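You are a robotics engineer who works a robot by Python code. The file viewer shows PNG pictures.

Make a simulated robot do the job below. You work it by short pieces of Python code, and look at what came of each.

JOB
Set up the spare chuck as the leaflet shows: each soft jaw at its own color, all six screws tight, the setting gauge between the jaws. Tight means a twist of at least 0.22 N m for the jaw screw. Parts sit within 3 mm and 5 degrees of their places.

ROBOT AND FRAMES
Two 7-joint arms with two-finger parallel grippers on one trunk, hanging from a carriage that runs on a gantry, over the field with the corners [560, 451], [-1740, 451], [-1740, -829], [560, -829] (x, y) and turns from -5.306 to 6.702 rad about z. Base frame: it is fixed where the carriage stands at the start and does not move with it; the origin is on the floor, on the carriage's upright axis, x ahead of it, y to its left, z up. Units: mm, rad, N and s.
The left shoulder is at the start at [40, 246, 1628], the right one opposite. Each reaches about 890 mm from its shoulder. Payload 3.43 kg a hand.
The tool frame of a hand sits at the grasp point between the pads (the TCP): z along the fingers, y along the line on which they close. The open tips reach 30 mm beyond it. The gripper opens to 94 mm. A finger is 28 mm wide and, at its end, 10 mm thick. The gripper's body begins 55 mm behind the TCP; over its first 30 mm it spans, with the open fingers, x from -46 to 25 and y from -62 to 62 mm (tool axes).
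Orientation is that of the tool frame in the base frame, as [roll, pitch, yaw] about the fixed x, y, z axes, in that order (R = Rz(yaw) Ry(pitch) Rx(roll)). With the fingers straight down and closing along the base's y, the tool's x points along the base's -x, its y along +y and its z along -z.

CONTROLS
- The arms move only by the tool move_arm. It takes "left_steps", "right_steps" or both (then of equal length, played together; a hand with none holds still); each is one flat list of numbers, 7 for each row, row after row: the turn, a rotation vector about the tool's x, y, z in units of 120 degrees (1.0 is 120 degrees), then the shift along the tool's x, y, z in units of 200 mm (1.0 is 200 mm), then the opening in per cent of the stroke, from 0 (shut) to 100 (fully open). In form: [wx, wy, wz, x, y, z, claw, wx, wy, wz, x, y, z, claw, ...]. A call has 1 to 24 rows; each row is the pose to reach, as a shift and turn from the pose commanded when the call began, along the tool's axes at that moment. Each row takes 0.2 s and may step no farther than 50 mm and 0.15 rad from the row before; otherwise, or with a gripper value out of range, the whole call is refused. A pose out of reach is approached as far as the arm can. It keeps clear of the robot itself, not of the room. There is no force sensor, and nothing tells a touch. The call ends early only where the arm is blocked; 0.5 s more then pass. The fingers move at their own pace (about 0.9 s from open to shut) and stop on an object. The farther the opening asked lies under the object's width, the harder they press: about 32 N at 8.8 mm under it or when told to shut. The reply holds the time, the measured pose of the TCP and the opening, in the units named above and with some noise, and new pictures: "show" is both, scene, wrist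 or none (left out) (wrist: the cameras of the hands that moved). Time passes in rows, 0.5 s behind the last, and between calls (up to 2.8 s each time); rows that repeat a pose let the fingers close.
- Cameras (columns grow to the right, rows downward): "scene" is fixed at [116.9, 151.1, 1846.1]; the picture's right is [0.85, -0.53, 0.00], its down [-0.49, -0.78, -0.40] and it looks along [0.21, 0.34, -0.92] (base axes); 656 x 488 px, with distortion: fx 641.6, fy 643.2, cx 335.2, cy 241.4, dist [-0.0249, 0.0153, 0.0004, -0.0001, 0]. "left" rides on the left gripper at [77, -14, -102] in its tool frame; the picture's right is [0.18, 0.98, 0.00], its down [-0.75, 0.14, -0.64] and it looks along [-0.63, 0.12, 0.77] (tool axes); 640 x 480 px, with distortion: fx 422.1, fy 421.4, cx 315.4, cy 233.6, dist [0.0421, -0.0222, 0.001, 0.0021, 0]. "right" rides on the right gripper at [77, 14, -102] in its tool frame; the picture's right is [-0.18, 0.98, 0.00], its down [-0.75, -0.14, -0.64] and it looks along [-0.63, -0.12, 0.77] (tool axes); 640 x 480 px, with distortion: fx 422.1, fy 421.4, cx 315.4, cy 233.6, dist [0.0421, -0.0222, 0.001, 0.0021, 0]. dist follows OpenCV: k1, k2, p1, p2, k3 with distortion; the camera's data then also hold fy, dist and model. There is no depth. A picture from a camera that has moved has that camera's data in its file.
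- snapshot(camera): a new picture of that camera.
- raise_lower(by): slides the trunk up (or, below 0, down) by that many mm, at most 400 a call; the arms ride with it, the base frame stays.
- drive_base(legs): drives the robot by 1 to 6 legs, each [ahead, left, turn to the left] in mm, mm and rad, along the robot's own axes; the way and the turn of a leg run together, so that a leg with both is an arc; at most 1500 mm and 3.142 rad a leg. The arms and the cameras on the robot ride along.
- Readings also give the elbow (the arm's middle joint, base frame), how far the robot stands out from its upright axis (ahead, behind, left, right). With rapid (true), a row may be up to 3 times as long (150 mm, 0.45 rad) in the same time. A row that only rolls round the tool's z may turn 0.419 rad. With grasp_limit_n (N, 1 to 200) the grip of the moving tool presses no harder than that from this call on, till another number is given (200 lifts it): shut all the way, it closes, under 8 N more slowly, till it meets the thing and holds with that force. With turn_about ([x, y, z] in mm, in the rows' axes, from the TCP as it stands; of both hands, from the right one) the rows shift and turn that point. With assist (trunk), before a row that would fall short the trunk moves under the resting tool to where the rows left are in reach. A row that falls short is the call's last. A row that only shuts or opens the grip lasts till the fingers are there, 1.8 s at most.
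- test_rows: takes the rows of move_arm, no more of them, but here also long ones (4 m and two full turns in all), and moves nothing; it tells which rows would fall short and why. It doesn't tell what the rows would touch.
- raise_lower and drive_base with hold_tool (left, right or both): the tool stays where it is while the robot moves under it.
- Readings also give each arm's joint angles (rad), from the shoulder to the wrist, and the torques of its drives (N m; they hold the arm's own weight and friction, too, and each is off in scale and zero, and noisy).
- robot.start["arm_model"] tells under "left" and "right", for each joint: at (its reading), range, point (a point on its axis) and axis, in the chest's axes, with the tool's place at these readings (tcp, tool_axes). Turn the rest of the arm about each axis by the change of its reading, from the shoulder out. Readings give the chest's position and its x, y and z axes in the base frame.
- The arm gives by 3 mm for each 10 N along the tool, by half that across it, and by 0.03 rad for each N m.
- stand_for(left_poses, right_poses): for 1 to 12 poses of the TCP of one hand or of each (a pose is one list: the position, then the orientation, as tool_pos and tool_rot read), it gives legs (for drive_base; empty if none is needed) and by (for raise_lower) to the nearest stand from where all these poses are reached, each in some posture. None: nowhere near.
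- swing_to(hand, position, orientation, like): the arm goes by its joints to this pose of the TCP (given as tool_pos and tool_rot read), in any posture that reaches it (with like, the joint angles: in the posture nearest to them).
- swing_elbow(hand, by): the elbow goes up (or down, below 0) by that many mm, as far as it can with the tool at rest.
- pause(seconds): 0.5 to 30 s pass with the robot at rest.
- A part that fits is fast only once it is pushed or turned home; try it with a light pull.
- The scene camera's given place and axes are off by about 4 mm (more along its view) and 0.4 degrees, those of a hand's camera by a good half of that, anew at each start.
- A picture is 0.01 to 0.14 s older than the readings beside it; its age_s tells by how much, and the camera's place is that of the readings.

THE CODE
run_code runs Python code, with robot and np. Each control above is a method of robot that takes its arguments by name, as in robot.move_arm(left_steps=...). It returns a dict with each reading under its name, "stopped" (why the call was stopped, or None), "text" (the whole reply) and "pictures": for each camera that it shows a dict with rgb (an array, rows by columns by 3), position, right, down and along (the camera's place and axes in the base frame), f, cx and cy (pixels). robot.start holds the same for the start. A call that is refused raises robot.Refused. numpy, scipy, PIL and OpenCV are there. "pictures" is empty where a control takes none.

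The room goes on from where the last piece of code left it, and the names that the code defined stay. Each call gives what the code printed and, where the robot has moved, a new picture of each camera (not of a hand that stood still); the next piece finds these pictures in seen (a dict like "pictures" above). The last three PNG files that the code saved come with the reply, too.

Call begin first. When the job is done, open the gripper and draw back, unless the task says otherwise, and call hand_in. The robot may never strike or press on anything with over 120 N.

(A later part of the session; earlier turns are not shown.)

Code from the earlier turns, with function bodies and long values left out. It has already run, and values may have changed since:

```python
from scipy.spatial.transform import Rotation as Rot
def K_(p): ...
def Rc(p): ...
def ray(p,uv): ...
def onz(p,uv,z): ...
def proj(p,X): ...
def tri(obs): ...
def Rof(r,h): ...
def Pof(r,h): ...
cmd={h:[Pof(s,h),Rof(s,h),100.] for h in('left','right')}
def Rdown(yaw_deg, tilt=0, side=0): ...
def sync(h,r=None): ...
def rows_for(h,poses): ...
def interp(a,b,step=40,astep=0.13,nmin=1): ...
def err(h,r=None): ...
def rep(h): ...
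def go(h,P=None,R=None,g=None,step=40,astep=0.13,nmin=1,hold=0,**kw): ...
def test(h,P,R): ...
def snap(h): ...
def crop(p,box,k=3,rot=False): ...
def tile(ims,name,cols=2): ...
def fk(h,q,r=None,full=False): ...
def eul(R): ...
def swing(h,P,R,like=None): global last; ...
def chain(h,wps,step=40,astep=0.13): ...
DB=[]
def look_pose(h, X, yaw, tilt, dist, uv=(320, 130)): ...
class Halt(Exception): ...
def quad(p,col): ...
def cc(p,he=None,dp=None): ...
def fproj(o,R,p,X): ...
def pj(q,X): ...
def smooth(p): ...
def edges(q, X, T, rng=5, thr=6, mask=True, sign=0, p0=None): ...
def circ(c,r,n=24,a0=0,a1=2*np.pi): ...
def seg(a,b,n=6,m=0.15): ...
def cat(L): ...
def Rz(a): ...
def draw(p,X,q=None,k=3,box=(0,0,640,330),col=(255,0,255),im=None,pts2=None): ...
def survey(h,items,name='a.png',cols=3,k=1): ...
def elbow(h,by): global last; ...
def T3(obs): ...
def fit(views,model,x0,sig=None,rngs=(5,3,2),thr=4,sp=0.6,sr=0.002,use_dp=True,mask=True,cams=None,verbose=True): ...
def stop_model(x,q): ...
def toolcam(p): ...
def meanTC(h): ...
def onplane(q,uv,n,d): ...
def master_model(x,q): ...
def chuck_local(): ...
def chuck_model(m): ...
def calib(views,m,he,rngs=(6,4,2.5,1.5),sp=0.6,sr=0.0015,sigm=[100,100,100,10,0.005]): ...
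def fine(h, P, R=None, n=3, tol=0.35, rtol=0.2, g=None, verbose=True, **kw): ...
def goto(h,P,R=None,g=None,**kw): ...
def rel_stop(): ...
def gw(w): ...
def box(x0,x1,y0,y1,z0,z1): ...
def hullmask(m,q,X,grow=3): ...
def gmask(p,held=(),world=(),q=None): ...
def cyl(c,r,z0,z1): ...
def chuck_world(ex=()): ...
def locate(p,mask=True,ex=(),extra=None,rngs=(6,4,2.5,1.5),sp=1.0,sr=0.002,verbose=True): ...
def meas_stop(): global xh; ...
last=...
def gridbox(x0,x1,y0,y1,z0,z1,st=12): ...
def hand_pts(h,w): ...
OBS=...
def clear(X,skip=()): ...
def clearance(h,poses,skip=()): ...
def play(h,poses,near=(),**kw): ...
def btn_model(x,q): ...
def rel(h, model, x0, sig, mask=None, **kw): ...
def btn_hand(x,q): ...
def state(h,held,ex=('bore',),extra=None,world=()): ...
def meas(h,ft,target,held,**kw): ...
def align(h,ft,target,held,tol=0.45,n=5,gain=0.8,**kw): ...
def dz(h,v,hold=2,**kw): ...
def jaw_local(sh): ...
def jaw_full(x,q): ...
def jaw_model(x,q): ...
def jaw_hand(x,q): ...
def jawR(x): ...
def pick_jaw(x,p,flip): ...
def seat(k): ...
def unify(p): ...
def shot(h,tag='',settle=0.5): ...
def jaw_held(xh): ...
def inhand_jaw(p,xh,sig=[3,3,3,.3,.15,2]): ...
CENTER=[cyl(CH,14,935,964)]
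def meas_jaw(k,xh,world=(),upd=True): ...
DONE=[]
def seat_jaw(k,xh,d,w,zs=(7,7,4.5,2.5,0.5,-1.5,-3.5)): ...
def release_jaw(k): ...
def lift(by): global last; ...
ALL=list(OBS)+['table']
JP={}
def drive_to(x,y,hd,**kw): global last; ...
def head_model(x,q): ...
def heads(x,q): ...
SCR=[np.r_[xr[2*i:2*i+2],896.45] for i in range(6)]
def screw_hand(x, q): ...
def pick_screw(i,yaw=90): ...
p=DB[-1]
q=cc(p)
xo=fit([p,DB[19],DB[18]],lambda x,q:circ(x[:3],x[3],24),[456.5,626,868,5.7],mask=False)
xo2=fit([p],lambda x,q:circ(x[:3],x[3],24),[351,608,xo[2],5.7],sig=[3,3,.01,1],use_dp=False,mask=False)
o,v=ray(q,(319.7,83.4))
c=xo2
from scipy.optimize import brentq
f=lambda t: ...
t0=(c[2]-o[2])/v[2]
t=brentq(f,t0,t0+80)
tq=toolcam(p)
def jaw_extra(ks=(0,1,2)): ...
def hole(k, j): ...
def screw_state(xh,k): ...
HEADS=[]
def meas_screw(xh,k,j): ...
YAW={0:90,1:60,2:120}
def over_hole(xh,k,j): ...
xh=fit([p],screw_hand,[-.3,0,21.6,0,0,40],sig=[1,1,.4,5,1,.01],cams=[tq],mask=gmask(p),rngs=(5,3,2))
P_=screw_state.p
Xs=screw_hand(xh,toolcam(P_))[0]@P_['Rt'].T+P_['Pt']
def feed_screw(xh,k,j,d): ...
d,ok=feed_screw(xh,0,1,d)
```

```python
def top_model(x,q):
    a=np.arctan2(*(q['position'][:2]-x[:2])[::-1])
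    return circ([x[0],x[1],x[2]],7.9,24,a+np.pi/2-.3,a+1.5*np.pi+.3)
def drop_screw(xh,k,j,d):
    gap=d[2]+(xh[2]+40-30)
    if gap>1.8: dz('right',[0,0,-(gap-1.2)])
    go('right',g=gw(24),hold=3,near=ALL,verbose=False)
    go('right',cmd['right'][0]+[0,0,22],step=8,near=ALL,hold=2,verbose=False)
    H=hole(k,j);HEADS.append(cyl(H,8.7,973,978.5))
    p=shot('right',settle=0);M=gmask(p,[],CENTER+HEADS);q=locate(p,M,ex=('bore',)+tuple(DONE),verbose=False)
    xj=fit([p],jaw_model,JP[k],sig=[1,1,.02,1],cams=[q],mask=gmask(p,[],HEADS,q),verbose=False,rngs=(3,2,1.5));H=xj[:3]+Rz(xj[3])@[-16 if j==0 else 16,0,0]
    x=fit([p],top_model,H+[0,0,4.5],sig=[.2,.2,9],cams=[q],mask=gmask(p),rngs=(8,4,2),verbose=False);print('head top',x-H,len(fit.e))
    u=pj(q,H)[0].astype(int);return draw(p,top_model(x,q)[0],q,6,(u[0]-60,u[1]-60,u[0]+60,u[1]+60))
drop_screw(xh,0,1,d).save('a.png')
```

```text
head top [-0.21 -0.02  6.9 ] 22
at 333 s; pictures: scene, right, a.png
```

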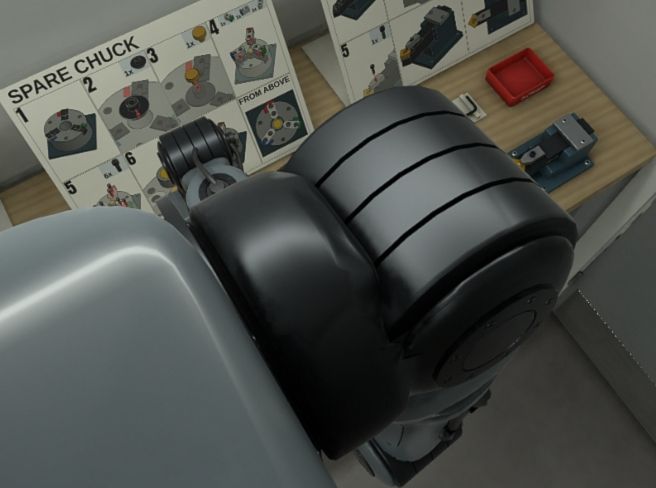

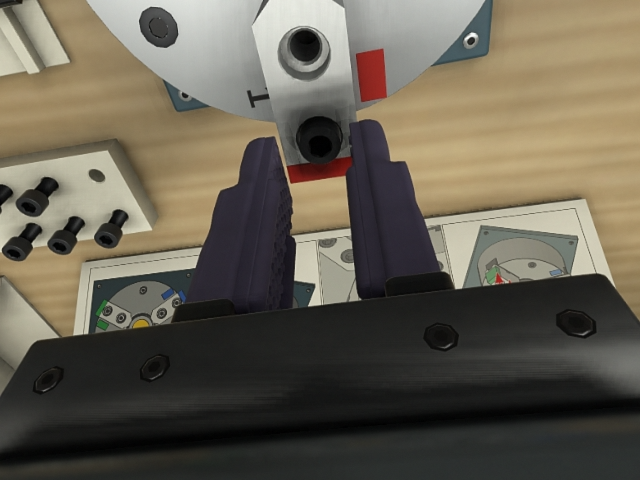

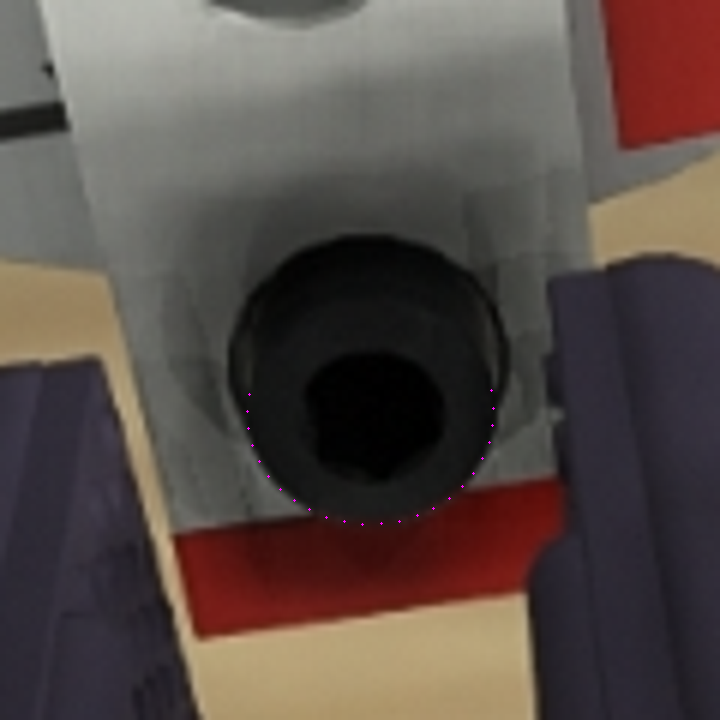

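```python
HEADS[-1]=cyl(hole(0,1),8.7,973,981)
for k in range(3): o=OBS['jaw%d'%k];OBS['jaw%d'%k]=o[:4]+(981,)
def screw_hand40(p,dt): return fit([p],screw_hand,[dt[0],0,dt[2],0,0,40],sig=[1,1,.4,5,1,.01],cams=[toolcam(p)],mask=gmask(p),rngs=(5,3,2))
def do_screw(i,k,j,yaw=90):
    go('right',cmd['right'][0]*[1,1,0]+[0,0,1035],verbose=False,near=ALL)
    go('right',[SCR[i][0]-30,SCR[i][1]-20,1030],Rdown(yaw),verbose=False)
    x=pick_screw(i,yaw);xh=screw_hand40(DB[-1],x)
    if not(13<last['right_gripper_width']<16.5) or abs(xh[3])>2.5 or abs(xh[4])>2.5: raise Halt('odd grip')
    do_screw.xh=xh
    d=over_hole(xh,k,j)
    if np.linalg.norm(d[:2])>3.2: raise Halt('far off')
    d,ok=feed_screw(xh,k,j,d);do_screw.d=d
    if not ok: raise Halt('lag')
    im=drop_screw(xh,k,j,d);HEADS[-1]=cyl(hole(k,j),8.7,973,981);return im
do_screw(3,0,0).save('a.png')
```

```text
fit n 39 med 0.06 x [351.67 642.65 896.21   8.     9.8 ]
hover [ 1.89 -0.51 37.53]
at [-0.81 -0.21 23.76]
at [-0.86 -0.28 22.48]
right t 340.1 pos [350.6 641.8 919. ] err [-1.06 -1.24 -0.59] [0.23 0.03 0.22] w 14.8 q [ 0.24  0.08  0.33  0.95 -0.   -1.2  -0.34]
right t 342.3 pos [350.3 642.9 983.5] err [-1.36 -0.14 -0.09] [0.23 0.03 0.22] w 14.8 q [ 0.17  0.06  0.34  1.24 -0.01 -1.42 -0.34]
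fit n 28 med 0.14 x [-1.15 -0.1  22.46 -0.44  0.67 44.76]
fit n 31 med 0.05 x [-1.3  -0.08 22.47  0.98  0.44 40.  ]
right t 345.9 pos [ 178.8  520.9 1039.3] err [-1.24 -0.   -1.17] [0.23 0.03 0.22] w 14.8 q [-0.28  0.03 -0.1   1.88  0.09 -1.59  0.01]
  tip-hole [-0.29  1.14  4.58] jaw shift [-0.19 -0.33] 36 81 t-c [-0.47  0.56 -0.42] tq [ 4.9  -1.08  8.98  0.14  0.03]
aim -7.5  tip-hole [ 0.51 -0.54 -8.  ] jaw shift [-0.07 -0.27] 22 76 t-c [ 0.08 -0.03 -0.92] tq [ 4.73 -0.77  8.73 -0.09 -0.02]
aim -7.5  tip-hole [-0.39  0.25 -7.97] jaw shift [-0.   -0.29] 19 76 t-c [-0.39  0.45 -0.89] tq [ 4.53 -0.66  9.38  0.04 -0.06]
aim -10.5  tip-hole [  0.44  -0.51 -11.3 ] jaw shift [-0.05 -0.27] 17 76 t-c [ 0.1  -0.1  -1.22] tq [ 4.92 -0.12  9.02  0.03  0.02]
aim -13.5  tip-hole [  0.64  -0.4  -14.15] jaw shift [-0.06 -0.26] 16 74 t-c [ 0.27 -0.03 -1.07] tq [ 4.31 -0.9   9.67  0.03  0.02]
aim -17  tip-hole [  0.55  -0.21 -17.16] jaw shift [-0.08 -0.2 ] 13 73 t-c [ 0.21  0.25 -0.58] tq [ 4.32 -0.56  9.32 -0.07  0.01]
aim -23  tip-hole [  0.5   -0.55 -23.04] jaw shift [-0.14 -0.22] 16 73 t-c [ 0.15 -0.14 -0.46] tq [ 4.33 -0.52  9.33  0.12  0.04]
aim -31.2  tip-hole [  0.31  -0.69 -31.31] jaw shift [-0.03 -0.19] 12 71 t-c [ 0.03 -0.21 -0.57] tq [ 4.56 -0.63  9.49  0.14 -0.01]
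head top [ 0.1  -0.08  6.67] 23
at 354 s; pictures: scene, right, a.png
```

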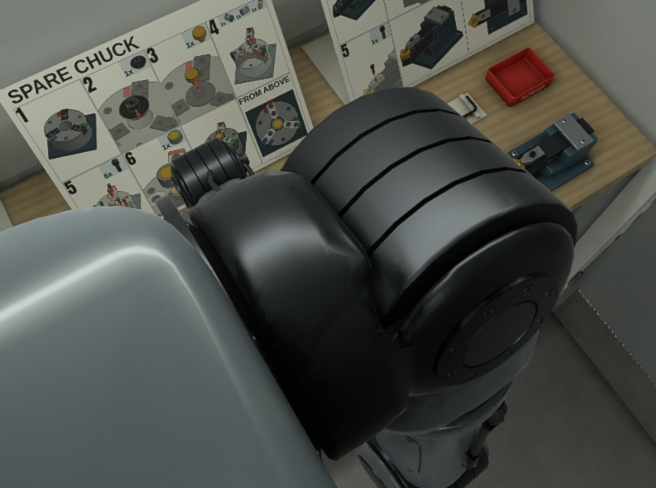

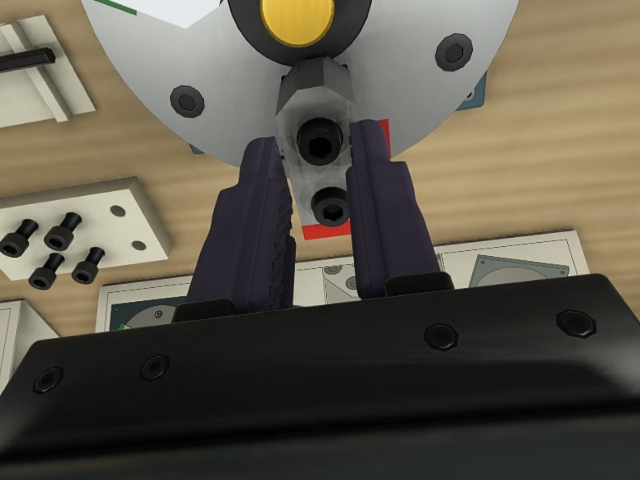

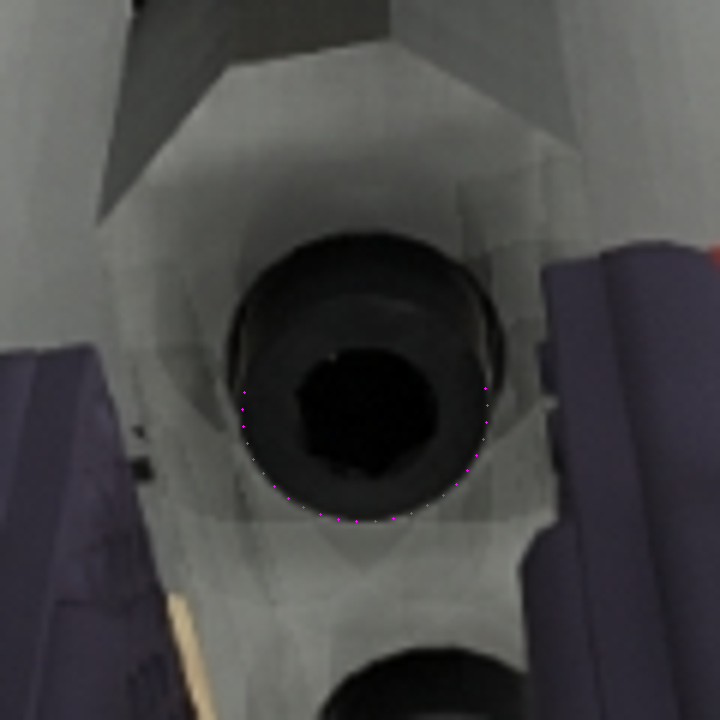

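```python
do_screw(1,1,1).save('a.png')
```

```text
fit n 39 med 0.07 x [386.7  606.62 896.11   8.     9.8 ]
hover [-1.2  -0.08 38.  ]
at [-0.36  0.22 23.53]
at [ 0.09 -0.75 22.62]
at [-0.01  0.76 22.32]
right t 362.9 pos [387.2 608.1 918. ] err [-0.33 -0.92 -1.05] [-0.29 -0.03  0.16] w 14.6 q [ 0.18  0.09  0.43  1.02 -0.   -1.23 -0.45]
right t 365.2 pos [387.5 608.1 981.9] err [-0.03 -0.92 -1.15] [-0.29  0.03  0.16] w 14.6 q [ 0.11  0.06  0.44  1.3  -0.01 -1.43 -0.44]
fit n 31 med 0.09 x [ 0.29 -0.33 22.24 -1.51 -1.38 43.21]
fit n 31 med 0.07 x [ 0.15 -0.26 22.13  0.75 -1.79 40.  ]
right t 369.5 pos [ 114.   438.5 1039.1] err [-0.49  1.37 -1.01] [0.17 0.07 0.02] w 14.6 q [-0.43  0.21 -0.47  2.02  0.4  -1.54  0.63]
  tip-hole [-0.45  0.19  4.16] jaw shift [0.19 0.1 ] 29 79 t-c [-0.17  0.13 -0.84] tq [ 0.49 -1.43  8.95  0.11 -0.02]
aim -7.5  tip-hole [-0.07 -0.05 -8.54] jaw shift [0.27 0.16] 22 79 t-c [-0.11  0.14 -1.88] tq [ 1.14 -1.    9.31 -0.08  0.03]
aim -10.5  tip-hole [ -0.21   0.01 -10.53] jaw shift [0.32 0.18] 22 79 t-c [-0.2   0.22 -0.87] tq [ 0.41 -0.26  9.14 -0.01 -0.07]
aim -13.5  tip-hole [ -0.57  -0.41 -13.69] jaw shift [0.62 0.37] 18 79 t-c [-0.19  0.02 -1.03] tq [ 0.94 -0.64  9.41  0.07  0.04]
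aim -17  tip-hole [ -0.36  -0.42 -17.38] jaw shift [0.54 0.39] 18 79 t-c [-0.11  0.03 -1.22] tq [ 0.47 -1.21  9.26  0.    0.03]
aim -23  tip-hole [ -0.37  -0.27 -22.93] jaw shift [0.46 0.37] 18 79 t-c [-0.2   0.14 -0.77] tq [ 1.35 -1.08  9.37 -0.04  0.01]
aim -30.8  tip-hole [ -0.91  -1.11 -30.75] jaw shift [0.25 0.52] 11 77 t-c [-0.98 -0.41 -0.76] tq [ 0.59 -0.87  9.27 -0.04  0.05]
head top [-0.22  0.09  7.4 ] 23
at 377 s; pictures: scene, right, a.png
```

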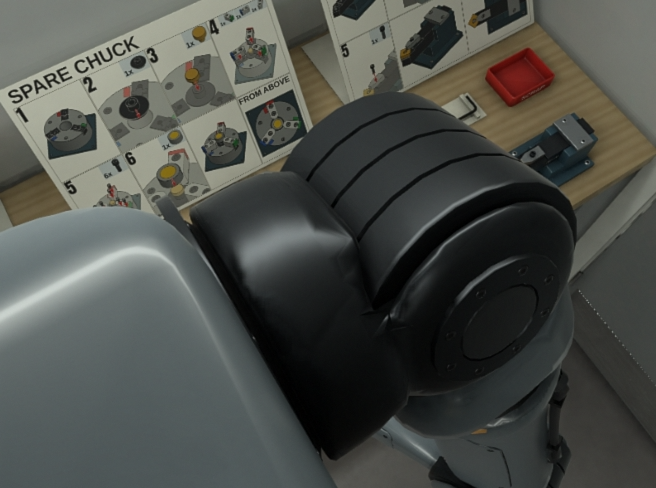

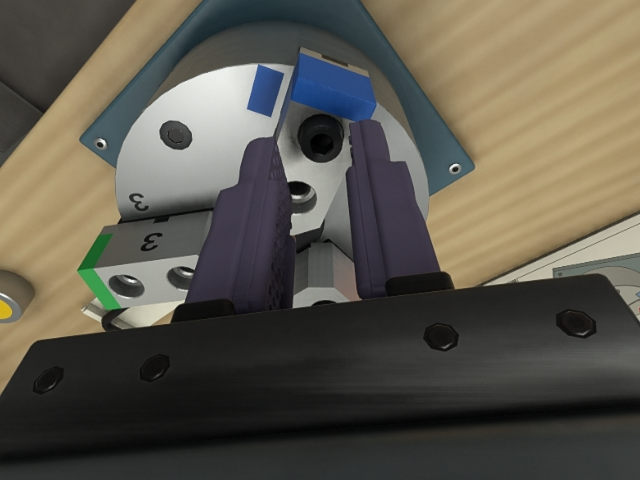

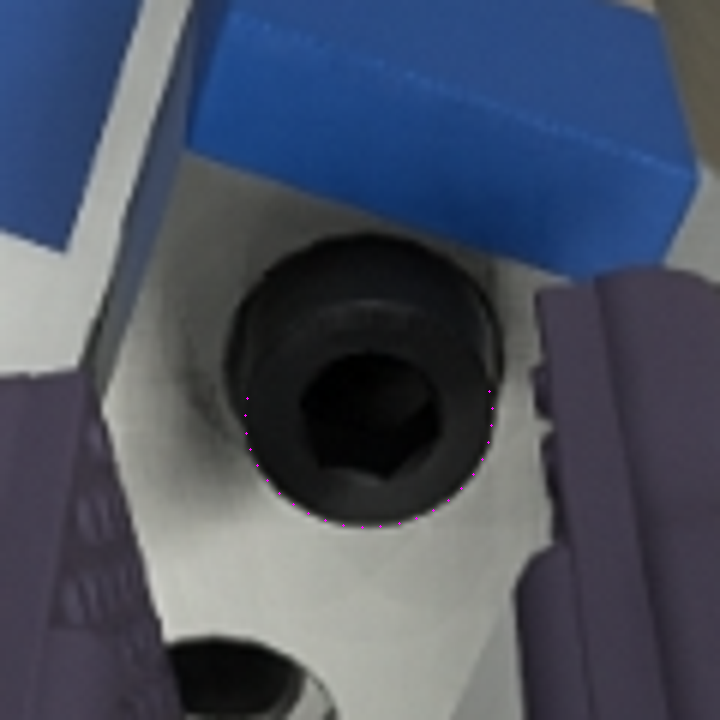

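```python
im1=do_screw(4,1,0);im1.save('a.png')
im2=do_screw(2,2,1);tile([im1,im2],'a.png')
```

```text
fit n 38 med 0.08 x [387.04 644.04 896.36   8.     9.8 ]
hover [ 1.79 -0.99 37.16]
at [-1.12 -0.09 23.93]
at [-1.11 -0.18 22.28]
right t 385.4 pos [387.2 642.9 918.8] err [-0.98 -0.35 -1.03] [ 0.11 -0.03 -0.13] w 14.6 q [ 0.28  0.14  0.37  0.88 -0.08 -1.18 -0.33]
right t 387.7 pos [389.8 642.5 982.5] err [ 1.62 -0.75 -1.33] [ 0.11  0.03 -0.13] w 14.6 q [ 0.2   0.1   0.41  1.18 -0.11 -1.4  -0.32]
fit n 30 med 0.1 x [-0.92 -0.18 22.35 -1.53  0.22 43.5 ]
fit n 30 med 0.08 x [-1.18 -0.12 22.38  0.99 -0.13 40.  ]
right t 391.5 pos [ 141.7  452.  1039.1] err [ 1.04 -0.77 -1.28] [-0.1  -0.18  0.08] w 14.6 q [-0.44  0.15 -0.32  2.01  0.26 -1.55  0.61]
  tip-hole [ 0.01 -0.21  4.31] jaw shift [0.12 0.08] 39 90 t-c [-0.1  -0.04 -0.69] tq [ 1.24 -0.68  9.35  0.09 -0.02]
aim -7.5  tip-hole [ 0.64 -0.74 -7.74] jaw shift [0.14 0.1 ] 31 93 t-c [ 0.59 -0.54 -0.93] tq [ 1.08 -0.72  9.19  0.09  0.01]
aim -7.5  tip-hole [ 0.01 -0.62 -8.13] jaw shift [0.13 0.1 ] 31 92 t-c [ 0.32 -0.86 -1.32] tq [ 1.19 -1.4   9.34  0.05 -0.03]
aim -10.5  tip-hole [ -0.95  -0.15 -10.36] jaw shift [0.12 0.1 ] 29 93 t-c [-0.66 -0.73 -0.55] tq [ 1.21 -0.83  9.28  0.   -0.03]
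aim -13.5  tip-hole [ -0.01  -0.6  -13.47] jaw shift [0.11 0.13] 25 93 t-c [ 0.29 -1.16 -0.66] tq [ 1.46 -0.2   9.27 -0.05  0.04]
aim -17  tip-hole [ -0.11  -0.6  -17.46] jaw shift [0.14 0.14] 25 94 t-c [ 0.23 -1.16 -1.16] tq [ 1.21 -0.45  9.62  0.01  0.02]
aim -23  tip-hole [ -0.95  -0.19 -23.74] jaw shift [0.07 0.13] 26 95 t-c [-0.77 -0.73 -1.44] tq [ 1.09 -1.36  9.41 -0.02 -0.06]
aim -31.1  tip-hole [ -0.48   0.39 -29.7 ] jaw shift [0.03 0.42] 28 95 t-c [-0.22  0.12  0.69] tq [ 1.35 -0.15  7.65  0.32  0.05]
head top [ 0.07 -0.14  7.12] 22
fit n 44 med 0.12 x [422.99 607.59 896.46   8.     9.8 ]
hover [ 0.17 -0.72 38.97]
at [-0.38 -0.11 23.59]
at [-0.37  0.31 22.53]
right t 408.8 pos [424.4 608.8 917.5] err [ 0.68  0.8  -0.79] [-0.06  0.21 -0.01] w 14.9 q [ 0.21  0.17  0.46  0.94 -0.15 -1.2  -0.35]
right t 411.1 pos [422.4 607.6 981.4] err [-1.32 -0.4  -0.89] [-0.06  0.21 -0.01] w 14.9 q [ 0.14  0.11  0.52  1.24 -0.2  -1.41 -0.33]
fit n 31 med 0.08 x [-0.18 -0.37 22.45 -1.07 -0.77 43.29]
fit n 32 med 0.05 x [-0.33 -0.26 22.33  1.3  -1.1  40.  ]
right t 414.8 pos [ 245.4  437.7 1039.1] err [-2.07 -0.4  -1.22] [ 0.08  0.09 -0.1 ] w 14.9 q [-0.49 -0.14  0.3   2.04 -0.44 -1.53 -0.41]
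  tip-hole [-0.39 -0.43  5.14] jaw shift [-0.24  0.06] 35 79 t-c [-0.52 -0.43  0.14] tq [0.32 0.45 9.11 0.02 0.01]
aim -7.5  tip-hole [ 0.34 -0.15 -8.2 ] jaw shift [-0.25  0.01] 22 76 t-c [-0.14 -0.52 -0.55] tq [0.84 0.69 9.2  0.02 0.  ]
aim -10.5  tip-hole [ -0.38  -0.06 -11.46] jaw shift [-0.19  0.11] 17 74 t-c [-0.58 -0.38 -0.81] tq [0.11 1.01 9.15 0.07 0.03]
aim -13.5  tip-hole [ -0.39   0.05 -14.17] jaw shift [-0.33  0.09] 18 75 t-c [-0.79 -0.2  -0.52] tq [ 0.32 -0.1   9.4  -0.01 -0.01]
aim -17  tip-hole [  0.01   0.92 -17.4 ] jaw shift [0.06 0.3 ] 14 70 t-c [-0.09  0.55 -0.25] tq [ 0.69 -0.02  9.19  0.01  0.03]
aim -23  tip-hole [ -0.75  -0.33 -23.01] jaw shift [0.02 0.23] 7 62 t-c [-0.9  -0.66  0.13] tq [0.64 0.73 9.34 0.02 0.02]
aim -31.0  tip-hole [  0.91   0.22 -30.6 ] jaw shift [-0.04  0.25] 6 59 t-c [ 0.67 -0.11  0.58] tq [-0.25  1.3   7.81  0.07  0.02]
head top [-0.05 -0.08  6.79] 22
at 423 s; pictures: scene, right, a.png
```

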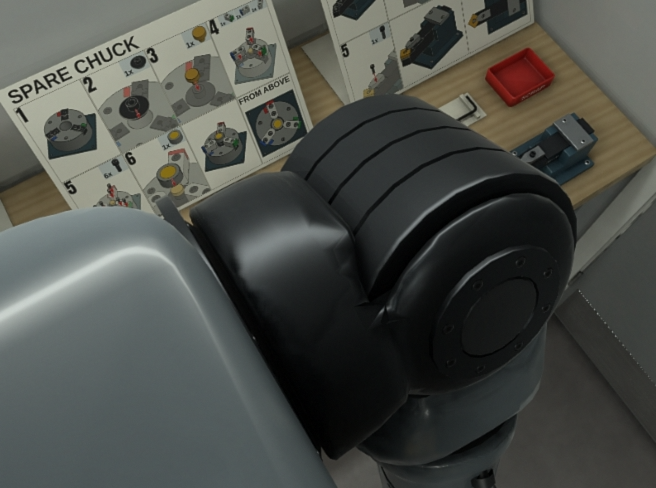

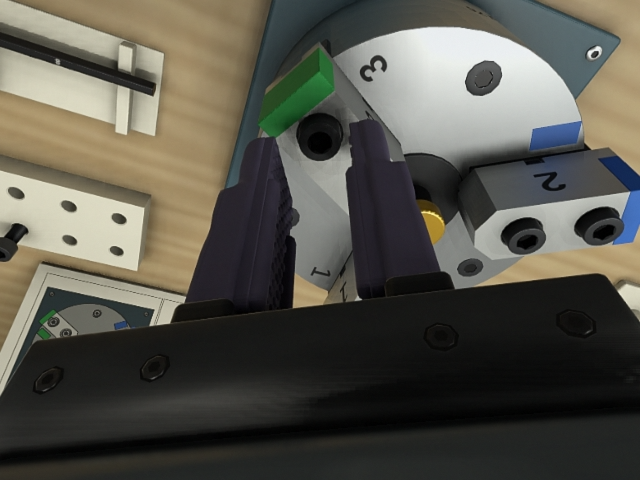

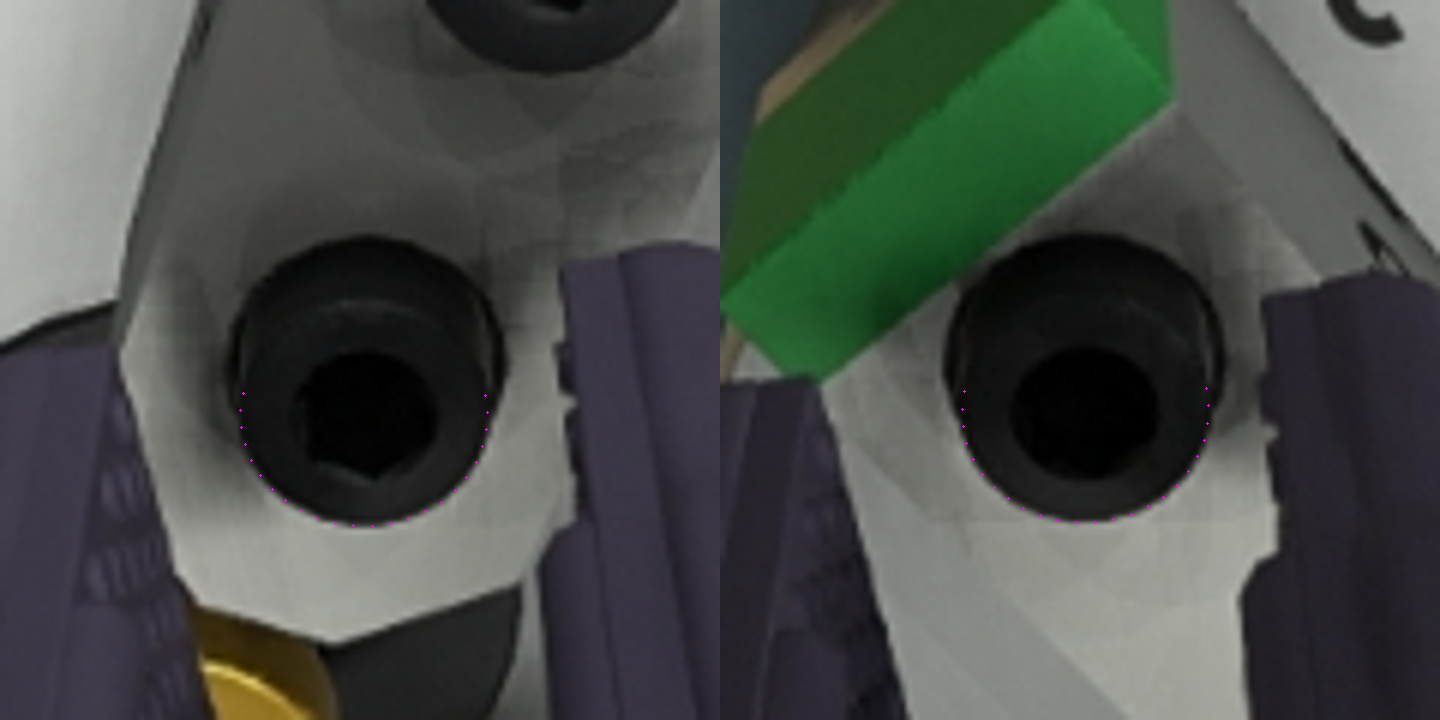

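```python
do_screw(5,2,0).save('a.png')
```

```text
fit n 39 med 0.04 x [422.33 643.1  896.06   8.     9.8 ]
hover [ 0.15  1.86 37.13]
at [ 0.09 -1.62 24.9 ]
at [-2.01 -0.96 24.67]
at [-1.29 -0.32 22.7 ]
right t 431.0 pos [423.2 643.7 917.6] err [-0.08 -1.88  0.39] [0.17 0.09 0.16] w 14.9 q [ 0.33  0.22  0.39  0.75 -0.15 -1.13 -0.31]
right t 433.2 pos [422.8 643.7 979.7] err [-0.48 -1.88 -1.51] [0.06 0.09 0.16] w 14.9 q [ 0.24  0.16  0.45  1.09 -0.21 -1.37 -0.28]
fit n 31 med 0.16 x [-0.87 -0.51 22.64 -0.61 -0.15 43.71]
fit n 31 med 0.1 x [-1.07 -0.44 22.54  2.16 -0.56 40.  ]
right t 436.7 pos [ 218.6  454.1 1038.9] err [-0.91  0.12 -1.61] [0.31 0.14 0.01] w 14.9 q [-0.46 -0.08  0.18  2.02 -0.44 -1.54 -0.28]
  tip-hole [-0.08  0.97  4.51] jaw shift [-0.4   0.03] 49 74 t-c [-0.39  0.78 -0.49] tq [0.95 0.53 9.14 0.07 0.04]
aim -7.5  tip-hole [-0.25 -0.76 -8.05] jaw shift [-0.42  0.15] 32 65 t-c [-0.71 -0.   -1.04] tq [ 0.69 -0.34  9.28 -0.04 -0.03]
aim -7.5  tip-hole [-0.28 -0.82 -7.98] jaw shift [-0.42  0.15] 32 65 t-c [-0.89 -0.51 -0.97] tq [ 1.53  0.11  9.27 -0.02  0.02]
aim -10.5  tip-hole [  0.63   0.11 -10.77] jaw shift [-0.32  0.1 ] 35 67 t-c [ 0.01 -0.11 -0.76] tq [ 1.25  0.18  8.93  0.02 -0.01]
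aim -13.5  tip-hole [  0.29  -1.03 -14.1 ] jaw shift [-0.33  0.09] 34 66 t-c [-0.32 -1.17 -1.09] tq [ 1.42 -0.09  9.41  0.03 -0.02]
aim -17  tip-hole [  0.3   -0.9  -17.17] jaw shift [-0.37  0.13] 33 64 t-c [-0.39 -1.05 -0.66] tq [ 1.08 -0.15  9.51 -0.02  0.03]
aim -23  tip-hole [  0.71   0.11 -23.15] jaw shift [-0.38  0.14] 28 65 t-c [ 0.05 -0.06 -0.64] tq [1.01 0.49 8.67 0.07 0.05]
aim -31.2  tip-hole [  0.45  -0.19 -31.51] jaw shift [-0.32  0.1 ] 32 67 t-c [-0.13 -0.36 -0.76] tq [ 1.43 -0.05  8.53  0.06 -0.07]
head top [-0.14 -0.12  6.69] 22
at 445 s; pictures: scene, right, a.png
```

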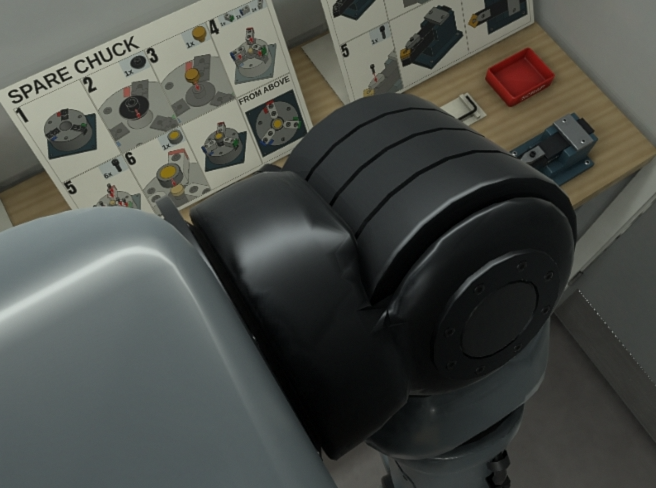

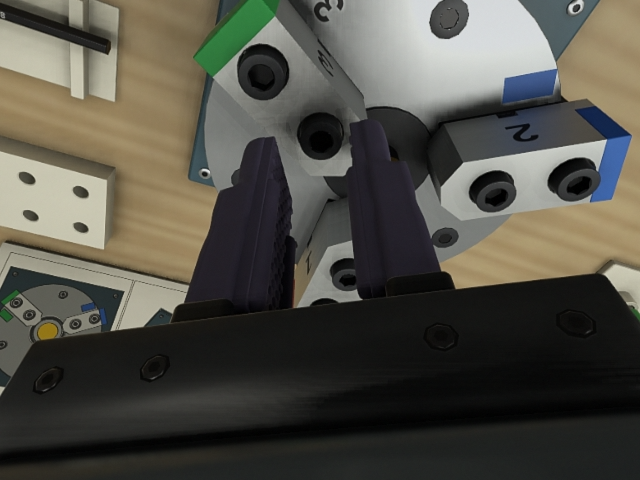

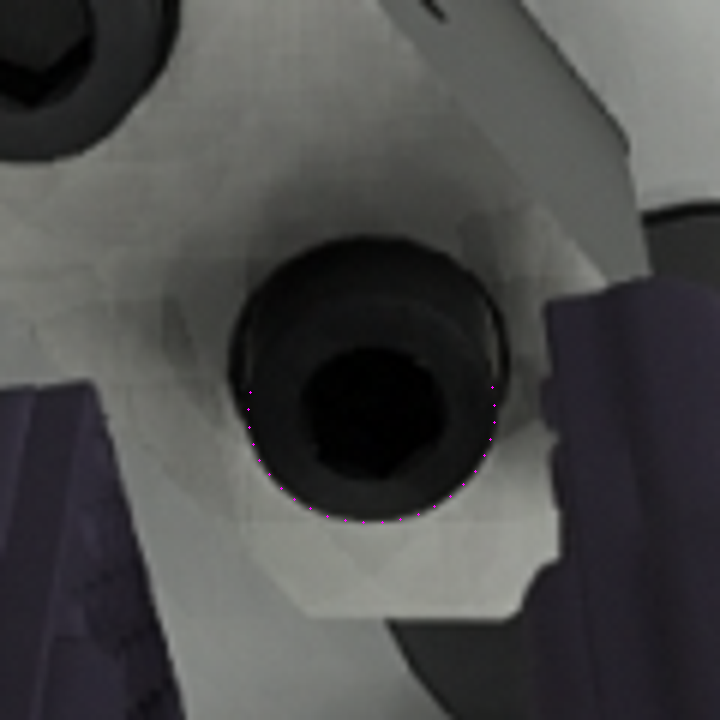

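```python
OBS['rack']=('b',330,472,590,660,870)
go('right',cmd['right'][0]*[1,1,0]+[0,0,1040],near=ALL,verbose=False)
go('right',[360,500,1020],Rdown(90),g=100)
n0=len(DB)
survey('right',[([385,505,868],90,0,175,(320,120)),([380,505,868],10,0,190,(320,130)),([385,505,868],150,10,190,(320,130))],None)
tile([crop(p,(120,0,520,290),2.4) for p in DB[n0:]]+[crop(DB[18],(150,0,550,290),2.4)],'a.png')
```

```text
right t 447.3 pos [ 359.2  499.6 1018.1] err [-0.8 -0.4 -1.9] [-0.11  0.26 -0.36] w 93.7 q [-0.18 -0.11  0.57  1.75 -0.3  -1.55 -0.28]
right t 448.3 pos [387.6 510.4 922.1] err [ 0.05  0.94 -2.75] [-0.11  0.15 -0.07] w 93.7 q [-0.1   0.03  0.53  1.35 -0.26 -1.27 -0.28]
  -> 180
right t 451.4 pos [373.4 502.7 935.6] err [-1.35 -0.49 -1.06] [ 0.17 -0.09 -0.17] w 93.7 q [-0.04 -0.16  0.6   1.44  0.42 -1.29  0.38]
  -> 181
right t 456.1 pos [401.3 497.3 934.1] err [ 0.86  0.21 -0.56] [ 0.29 -0.13  0.32] w 93.7 q [-0.1   0.13  0.69  1.28 -0.93 -1.15 -0.85]
  -> 182
at 457 s; pictures: scene, right, a.png
```

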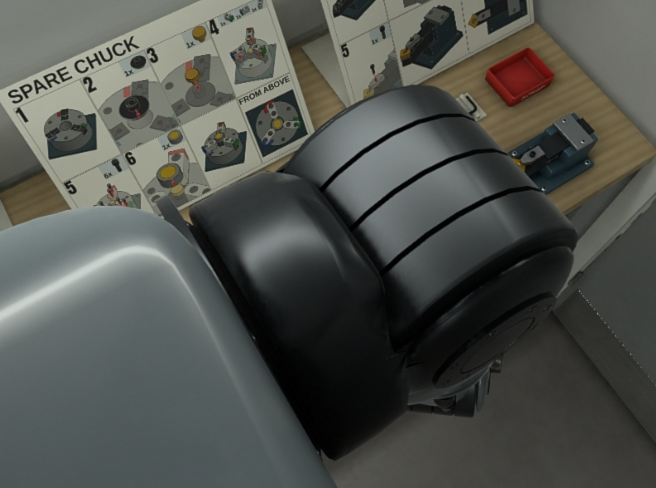

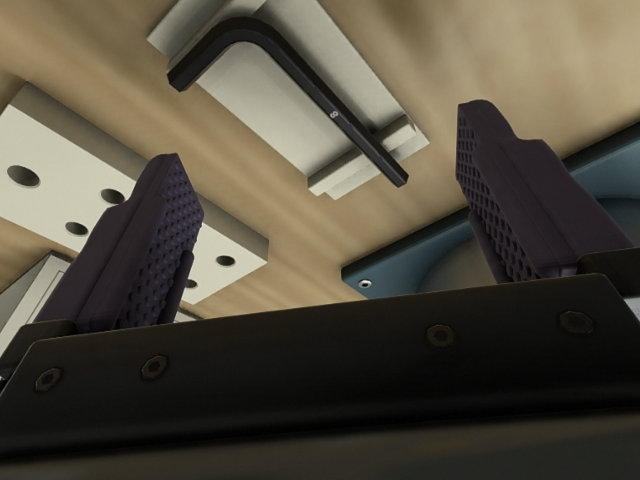

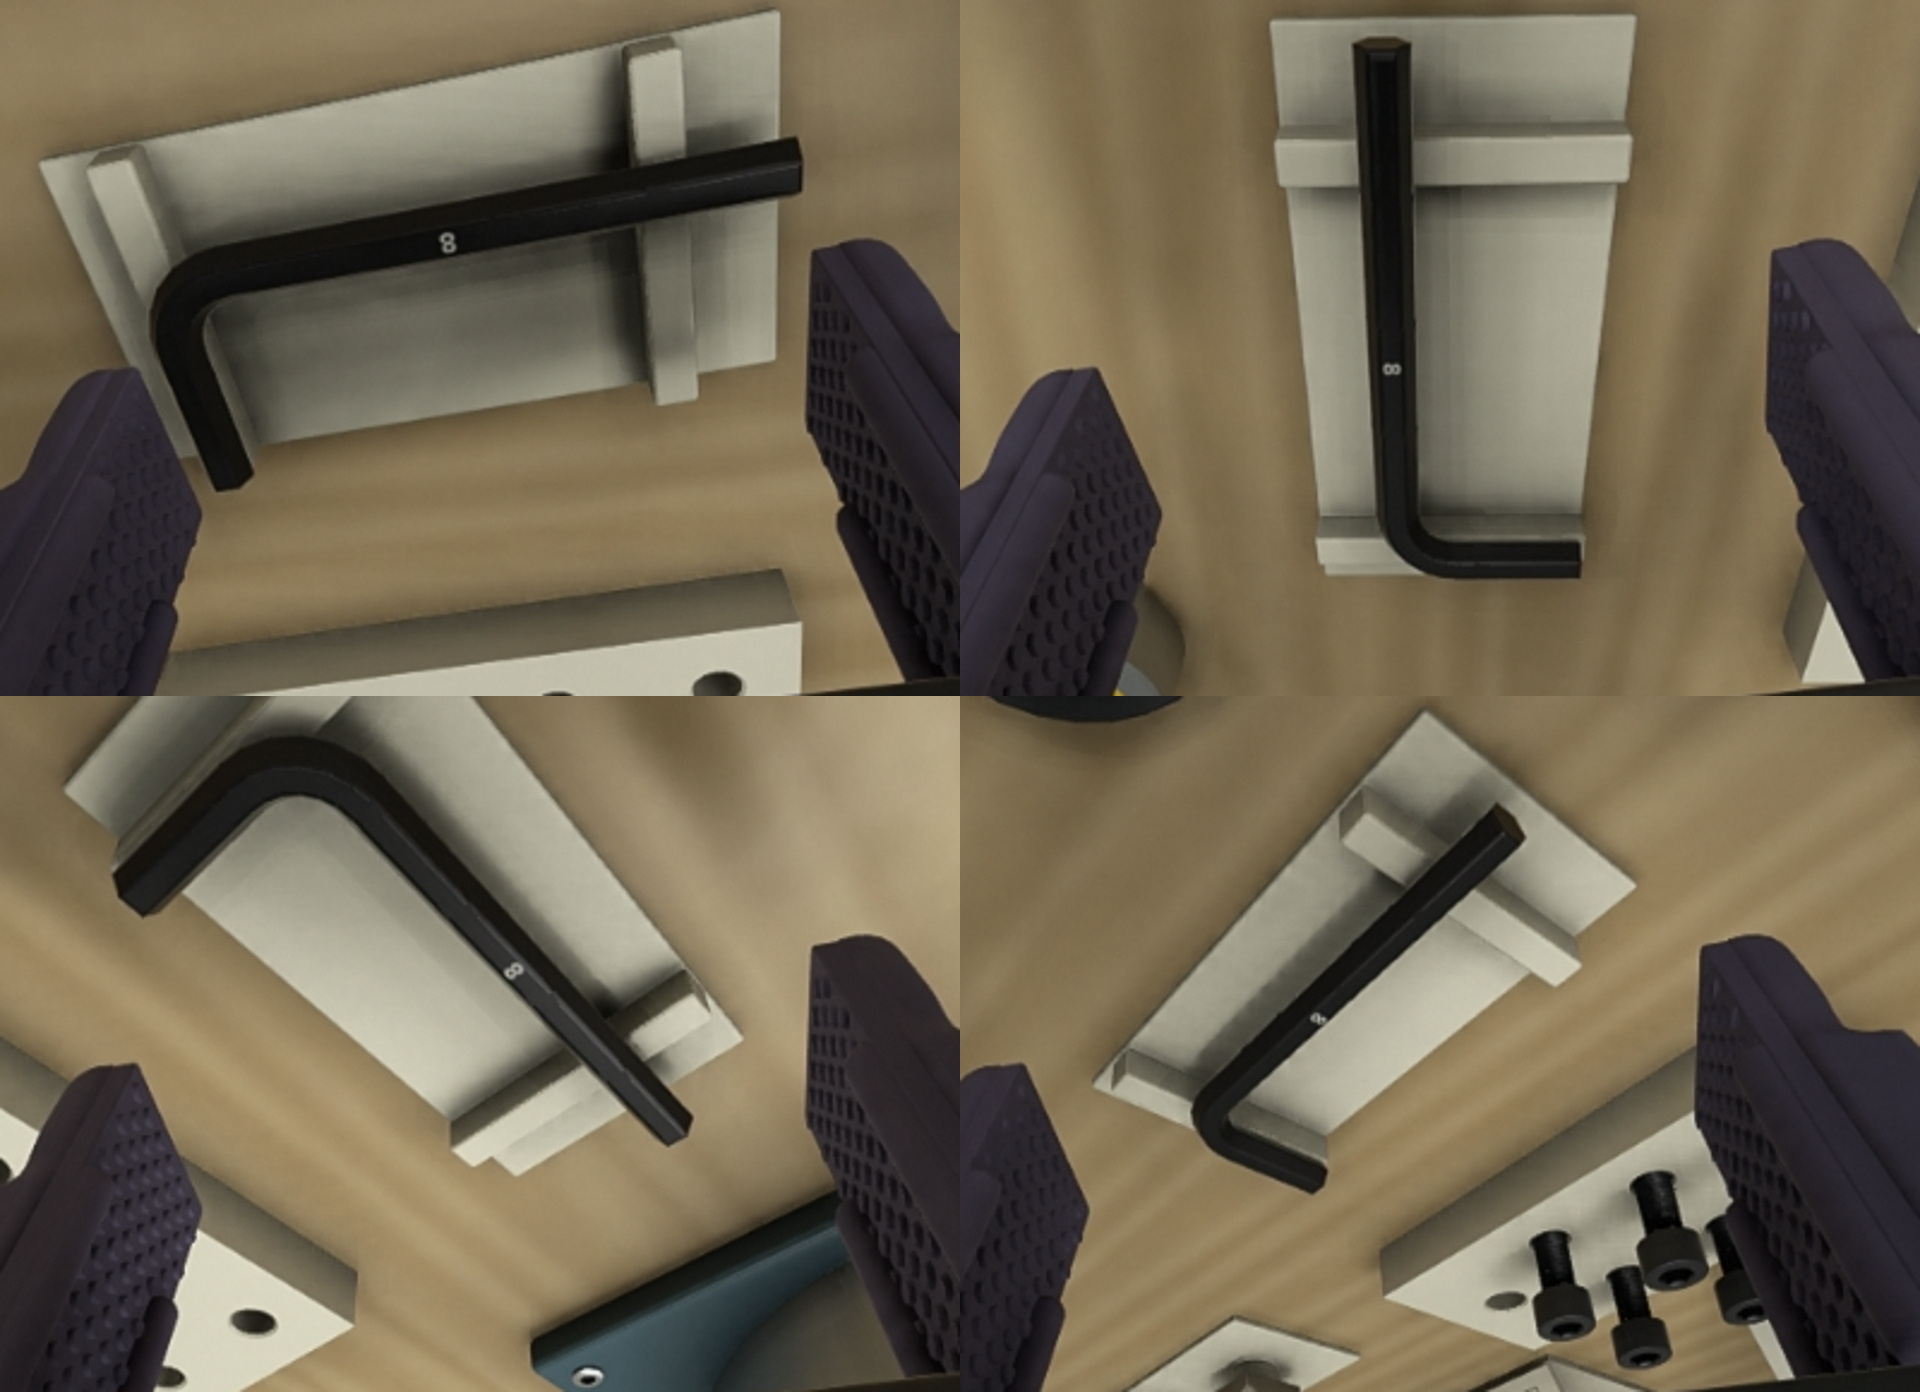

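```python
print(T3([(180,(306.5,101)),(181,(300,154)),(182,(334,114.5))]))
def hexsil(a,b,e1,e2,o,af=8.0,n=10,m=0.03):
    # prism from a to b; e1 toward a vertex; returns two silhouette edges
    r=af/np.sqrt(3);V=[r*(np.cos(t)*e1+np.sin(t)*e2) for t in np.arange(6)*np.pi/3]
    ax=(b-a)/np.linalg.norm(b-a);d=a-o;d=d-ax*(d@ax);nn=np.cross(ax,d);nn/=np.linalg.norm(nn);dd=np.linalg.norm(d)
    s_=[(v@nn)/(dd+v@d/dd) for v in V];i,j=np.argmax(s_),np.argmin(s_)
    return [seg(a+V[i],b+V[i],n,m),seg(a+V[j],b+V[j],n,m)]
def hexend(c,out,e1,e2,o,af=8.0):
    r=af/np.sqrt(3);V=[c+r*(np.cos(t)*e1+np.sin(t)*e2) for t in np.arange(7)*np.pi/3]
    v=o-c;v/=np.linalg.norm(v);front=v@out>0
    nr=[np.cos(t)*e1+np.sin(t)*e2 for t in (np.arange(6)+.5)*np.pi/3]
    sc=[(n@v)*(-1 if front else 1) for n in nr];idx=sorted(np.argsort(sc)[-2:])
    return [seg(V[i],V[i+1],3,.25) for i in idx]
ex_,ey_,ez_=np.eye(3)
def key_local(o,L,S,rb,af=8.0):
    F=hexsil(np.zeros(3),np.array([L-rb-1,0,0]),ey_,ez_,o,af,30)+hexsil(np.array([L,rb+1,0.]),np.array([L,S,0.]),ex_,ez_,o,af,10)
    F+=hexend(np.zeros(3),-ex_,ey_,ez_,o,af)+hexend(np.array([L,S,0.]),ey_,ex_,ez_,o,af)
    return cat(F)
def key_full(x,q):
    R=Rz(x[3]);X,T=key_local(R.T@(q['position']-x[:3]),x[4],x[5],12,x[6]);return X@R.T+x[:3],T@R.T
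q=cc(DB[181]);tip=onz(q,(296,19),866);q2=cc(DB[180]);e=onz(q2,(217,200),866);print(tip,e)
V=[DB[180],DB[181],DB[182],DB[18],DB[17]]
xk=fit(V,key_full,np.r_[tip,0,e[0]-tip[0],e[1]-tip[1],8],rngs=(8,5,3,2))
tile([draw(p,key_full(xk,q)[0],q,2.4,(120,0,520,290)) for p,q in zip(V[:4],fit.cams)],'a.png')
```

```text
(array([389.12, 494.73, 870.24]), [array([ 0. , -0.2]), array([0.1, 0.1]), array([-0.1,  0.1])])
[335.76 495.01 866.  ] [438.82 534.42 866.  ]
fit n 459 med 0.09 x [335.53 494.69 865.84  -0.3  103.29  39.47   7.59]
at 457 s; pictures: a.png
```

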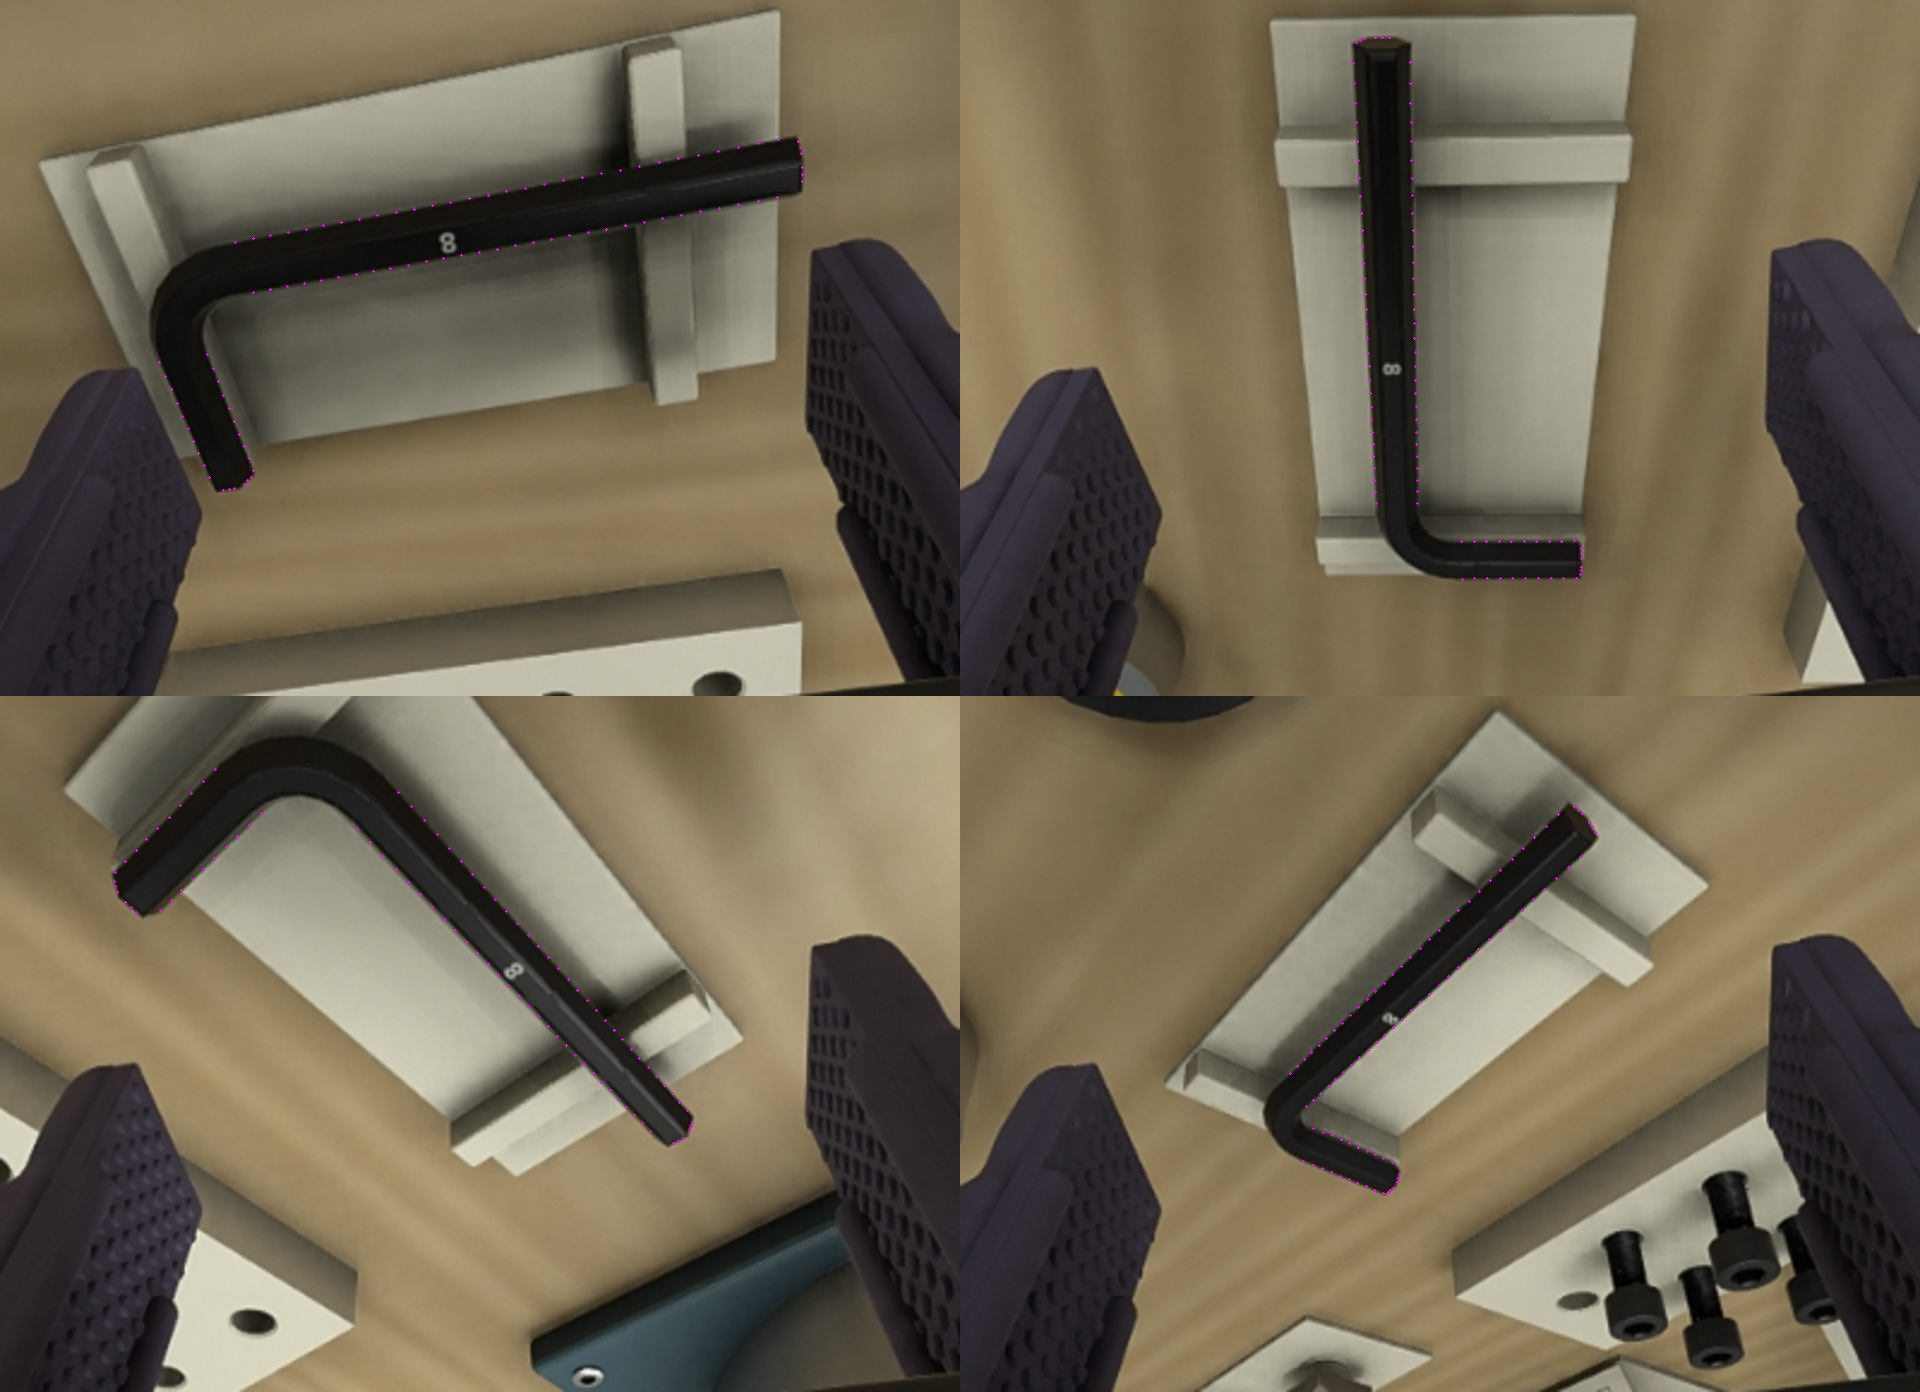

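```python
go('right',cmd['right'][0]+[0,0,60],verbose=False)
go('right',[280,480,1060],Rdown(90))
def turn_to(hd): c=last['chest position'];drive_to(c[0],c[1],hd)
turn_to(15)
```

```text
right t 462.4 pos [ 281.   479.1 1059.8] err [ 1.  -0.9 -0.2] [ 0.11 -0.26  0.05] w 93.7 q [ 0.1   0.97 -0.64  1.91 -1.3  -0.73  2.04]
None [-42.7, 186.6, 1587.0] [0.968, 0.251, 0.0]
left t 467.1 pos [ 178.1  452.1 1146. ] err [0. 0. 0.] [0. 0. 0.] w 94.0 q [-0.43  0.13 -0.23  2.29  0.35 -1.79 -1.02]
right t 467.1 pos [ 324.8  -50.6 1059.5] err [0. 0. 0.] [0. 0. 0.] w 93.7 q [ 0.11  0.97 -0.64  1.91 -1.3  -0.73  2.04]
at 467 s; pictures: scene, right, left
```

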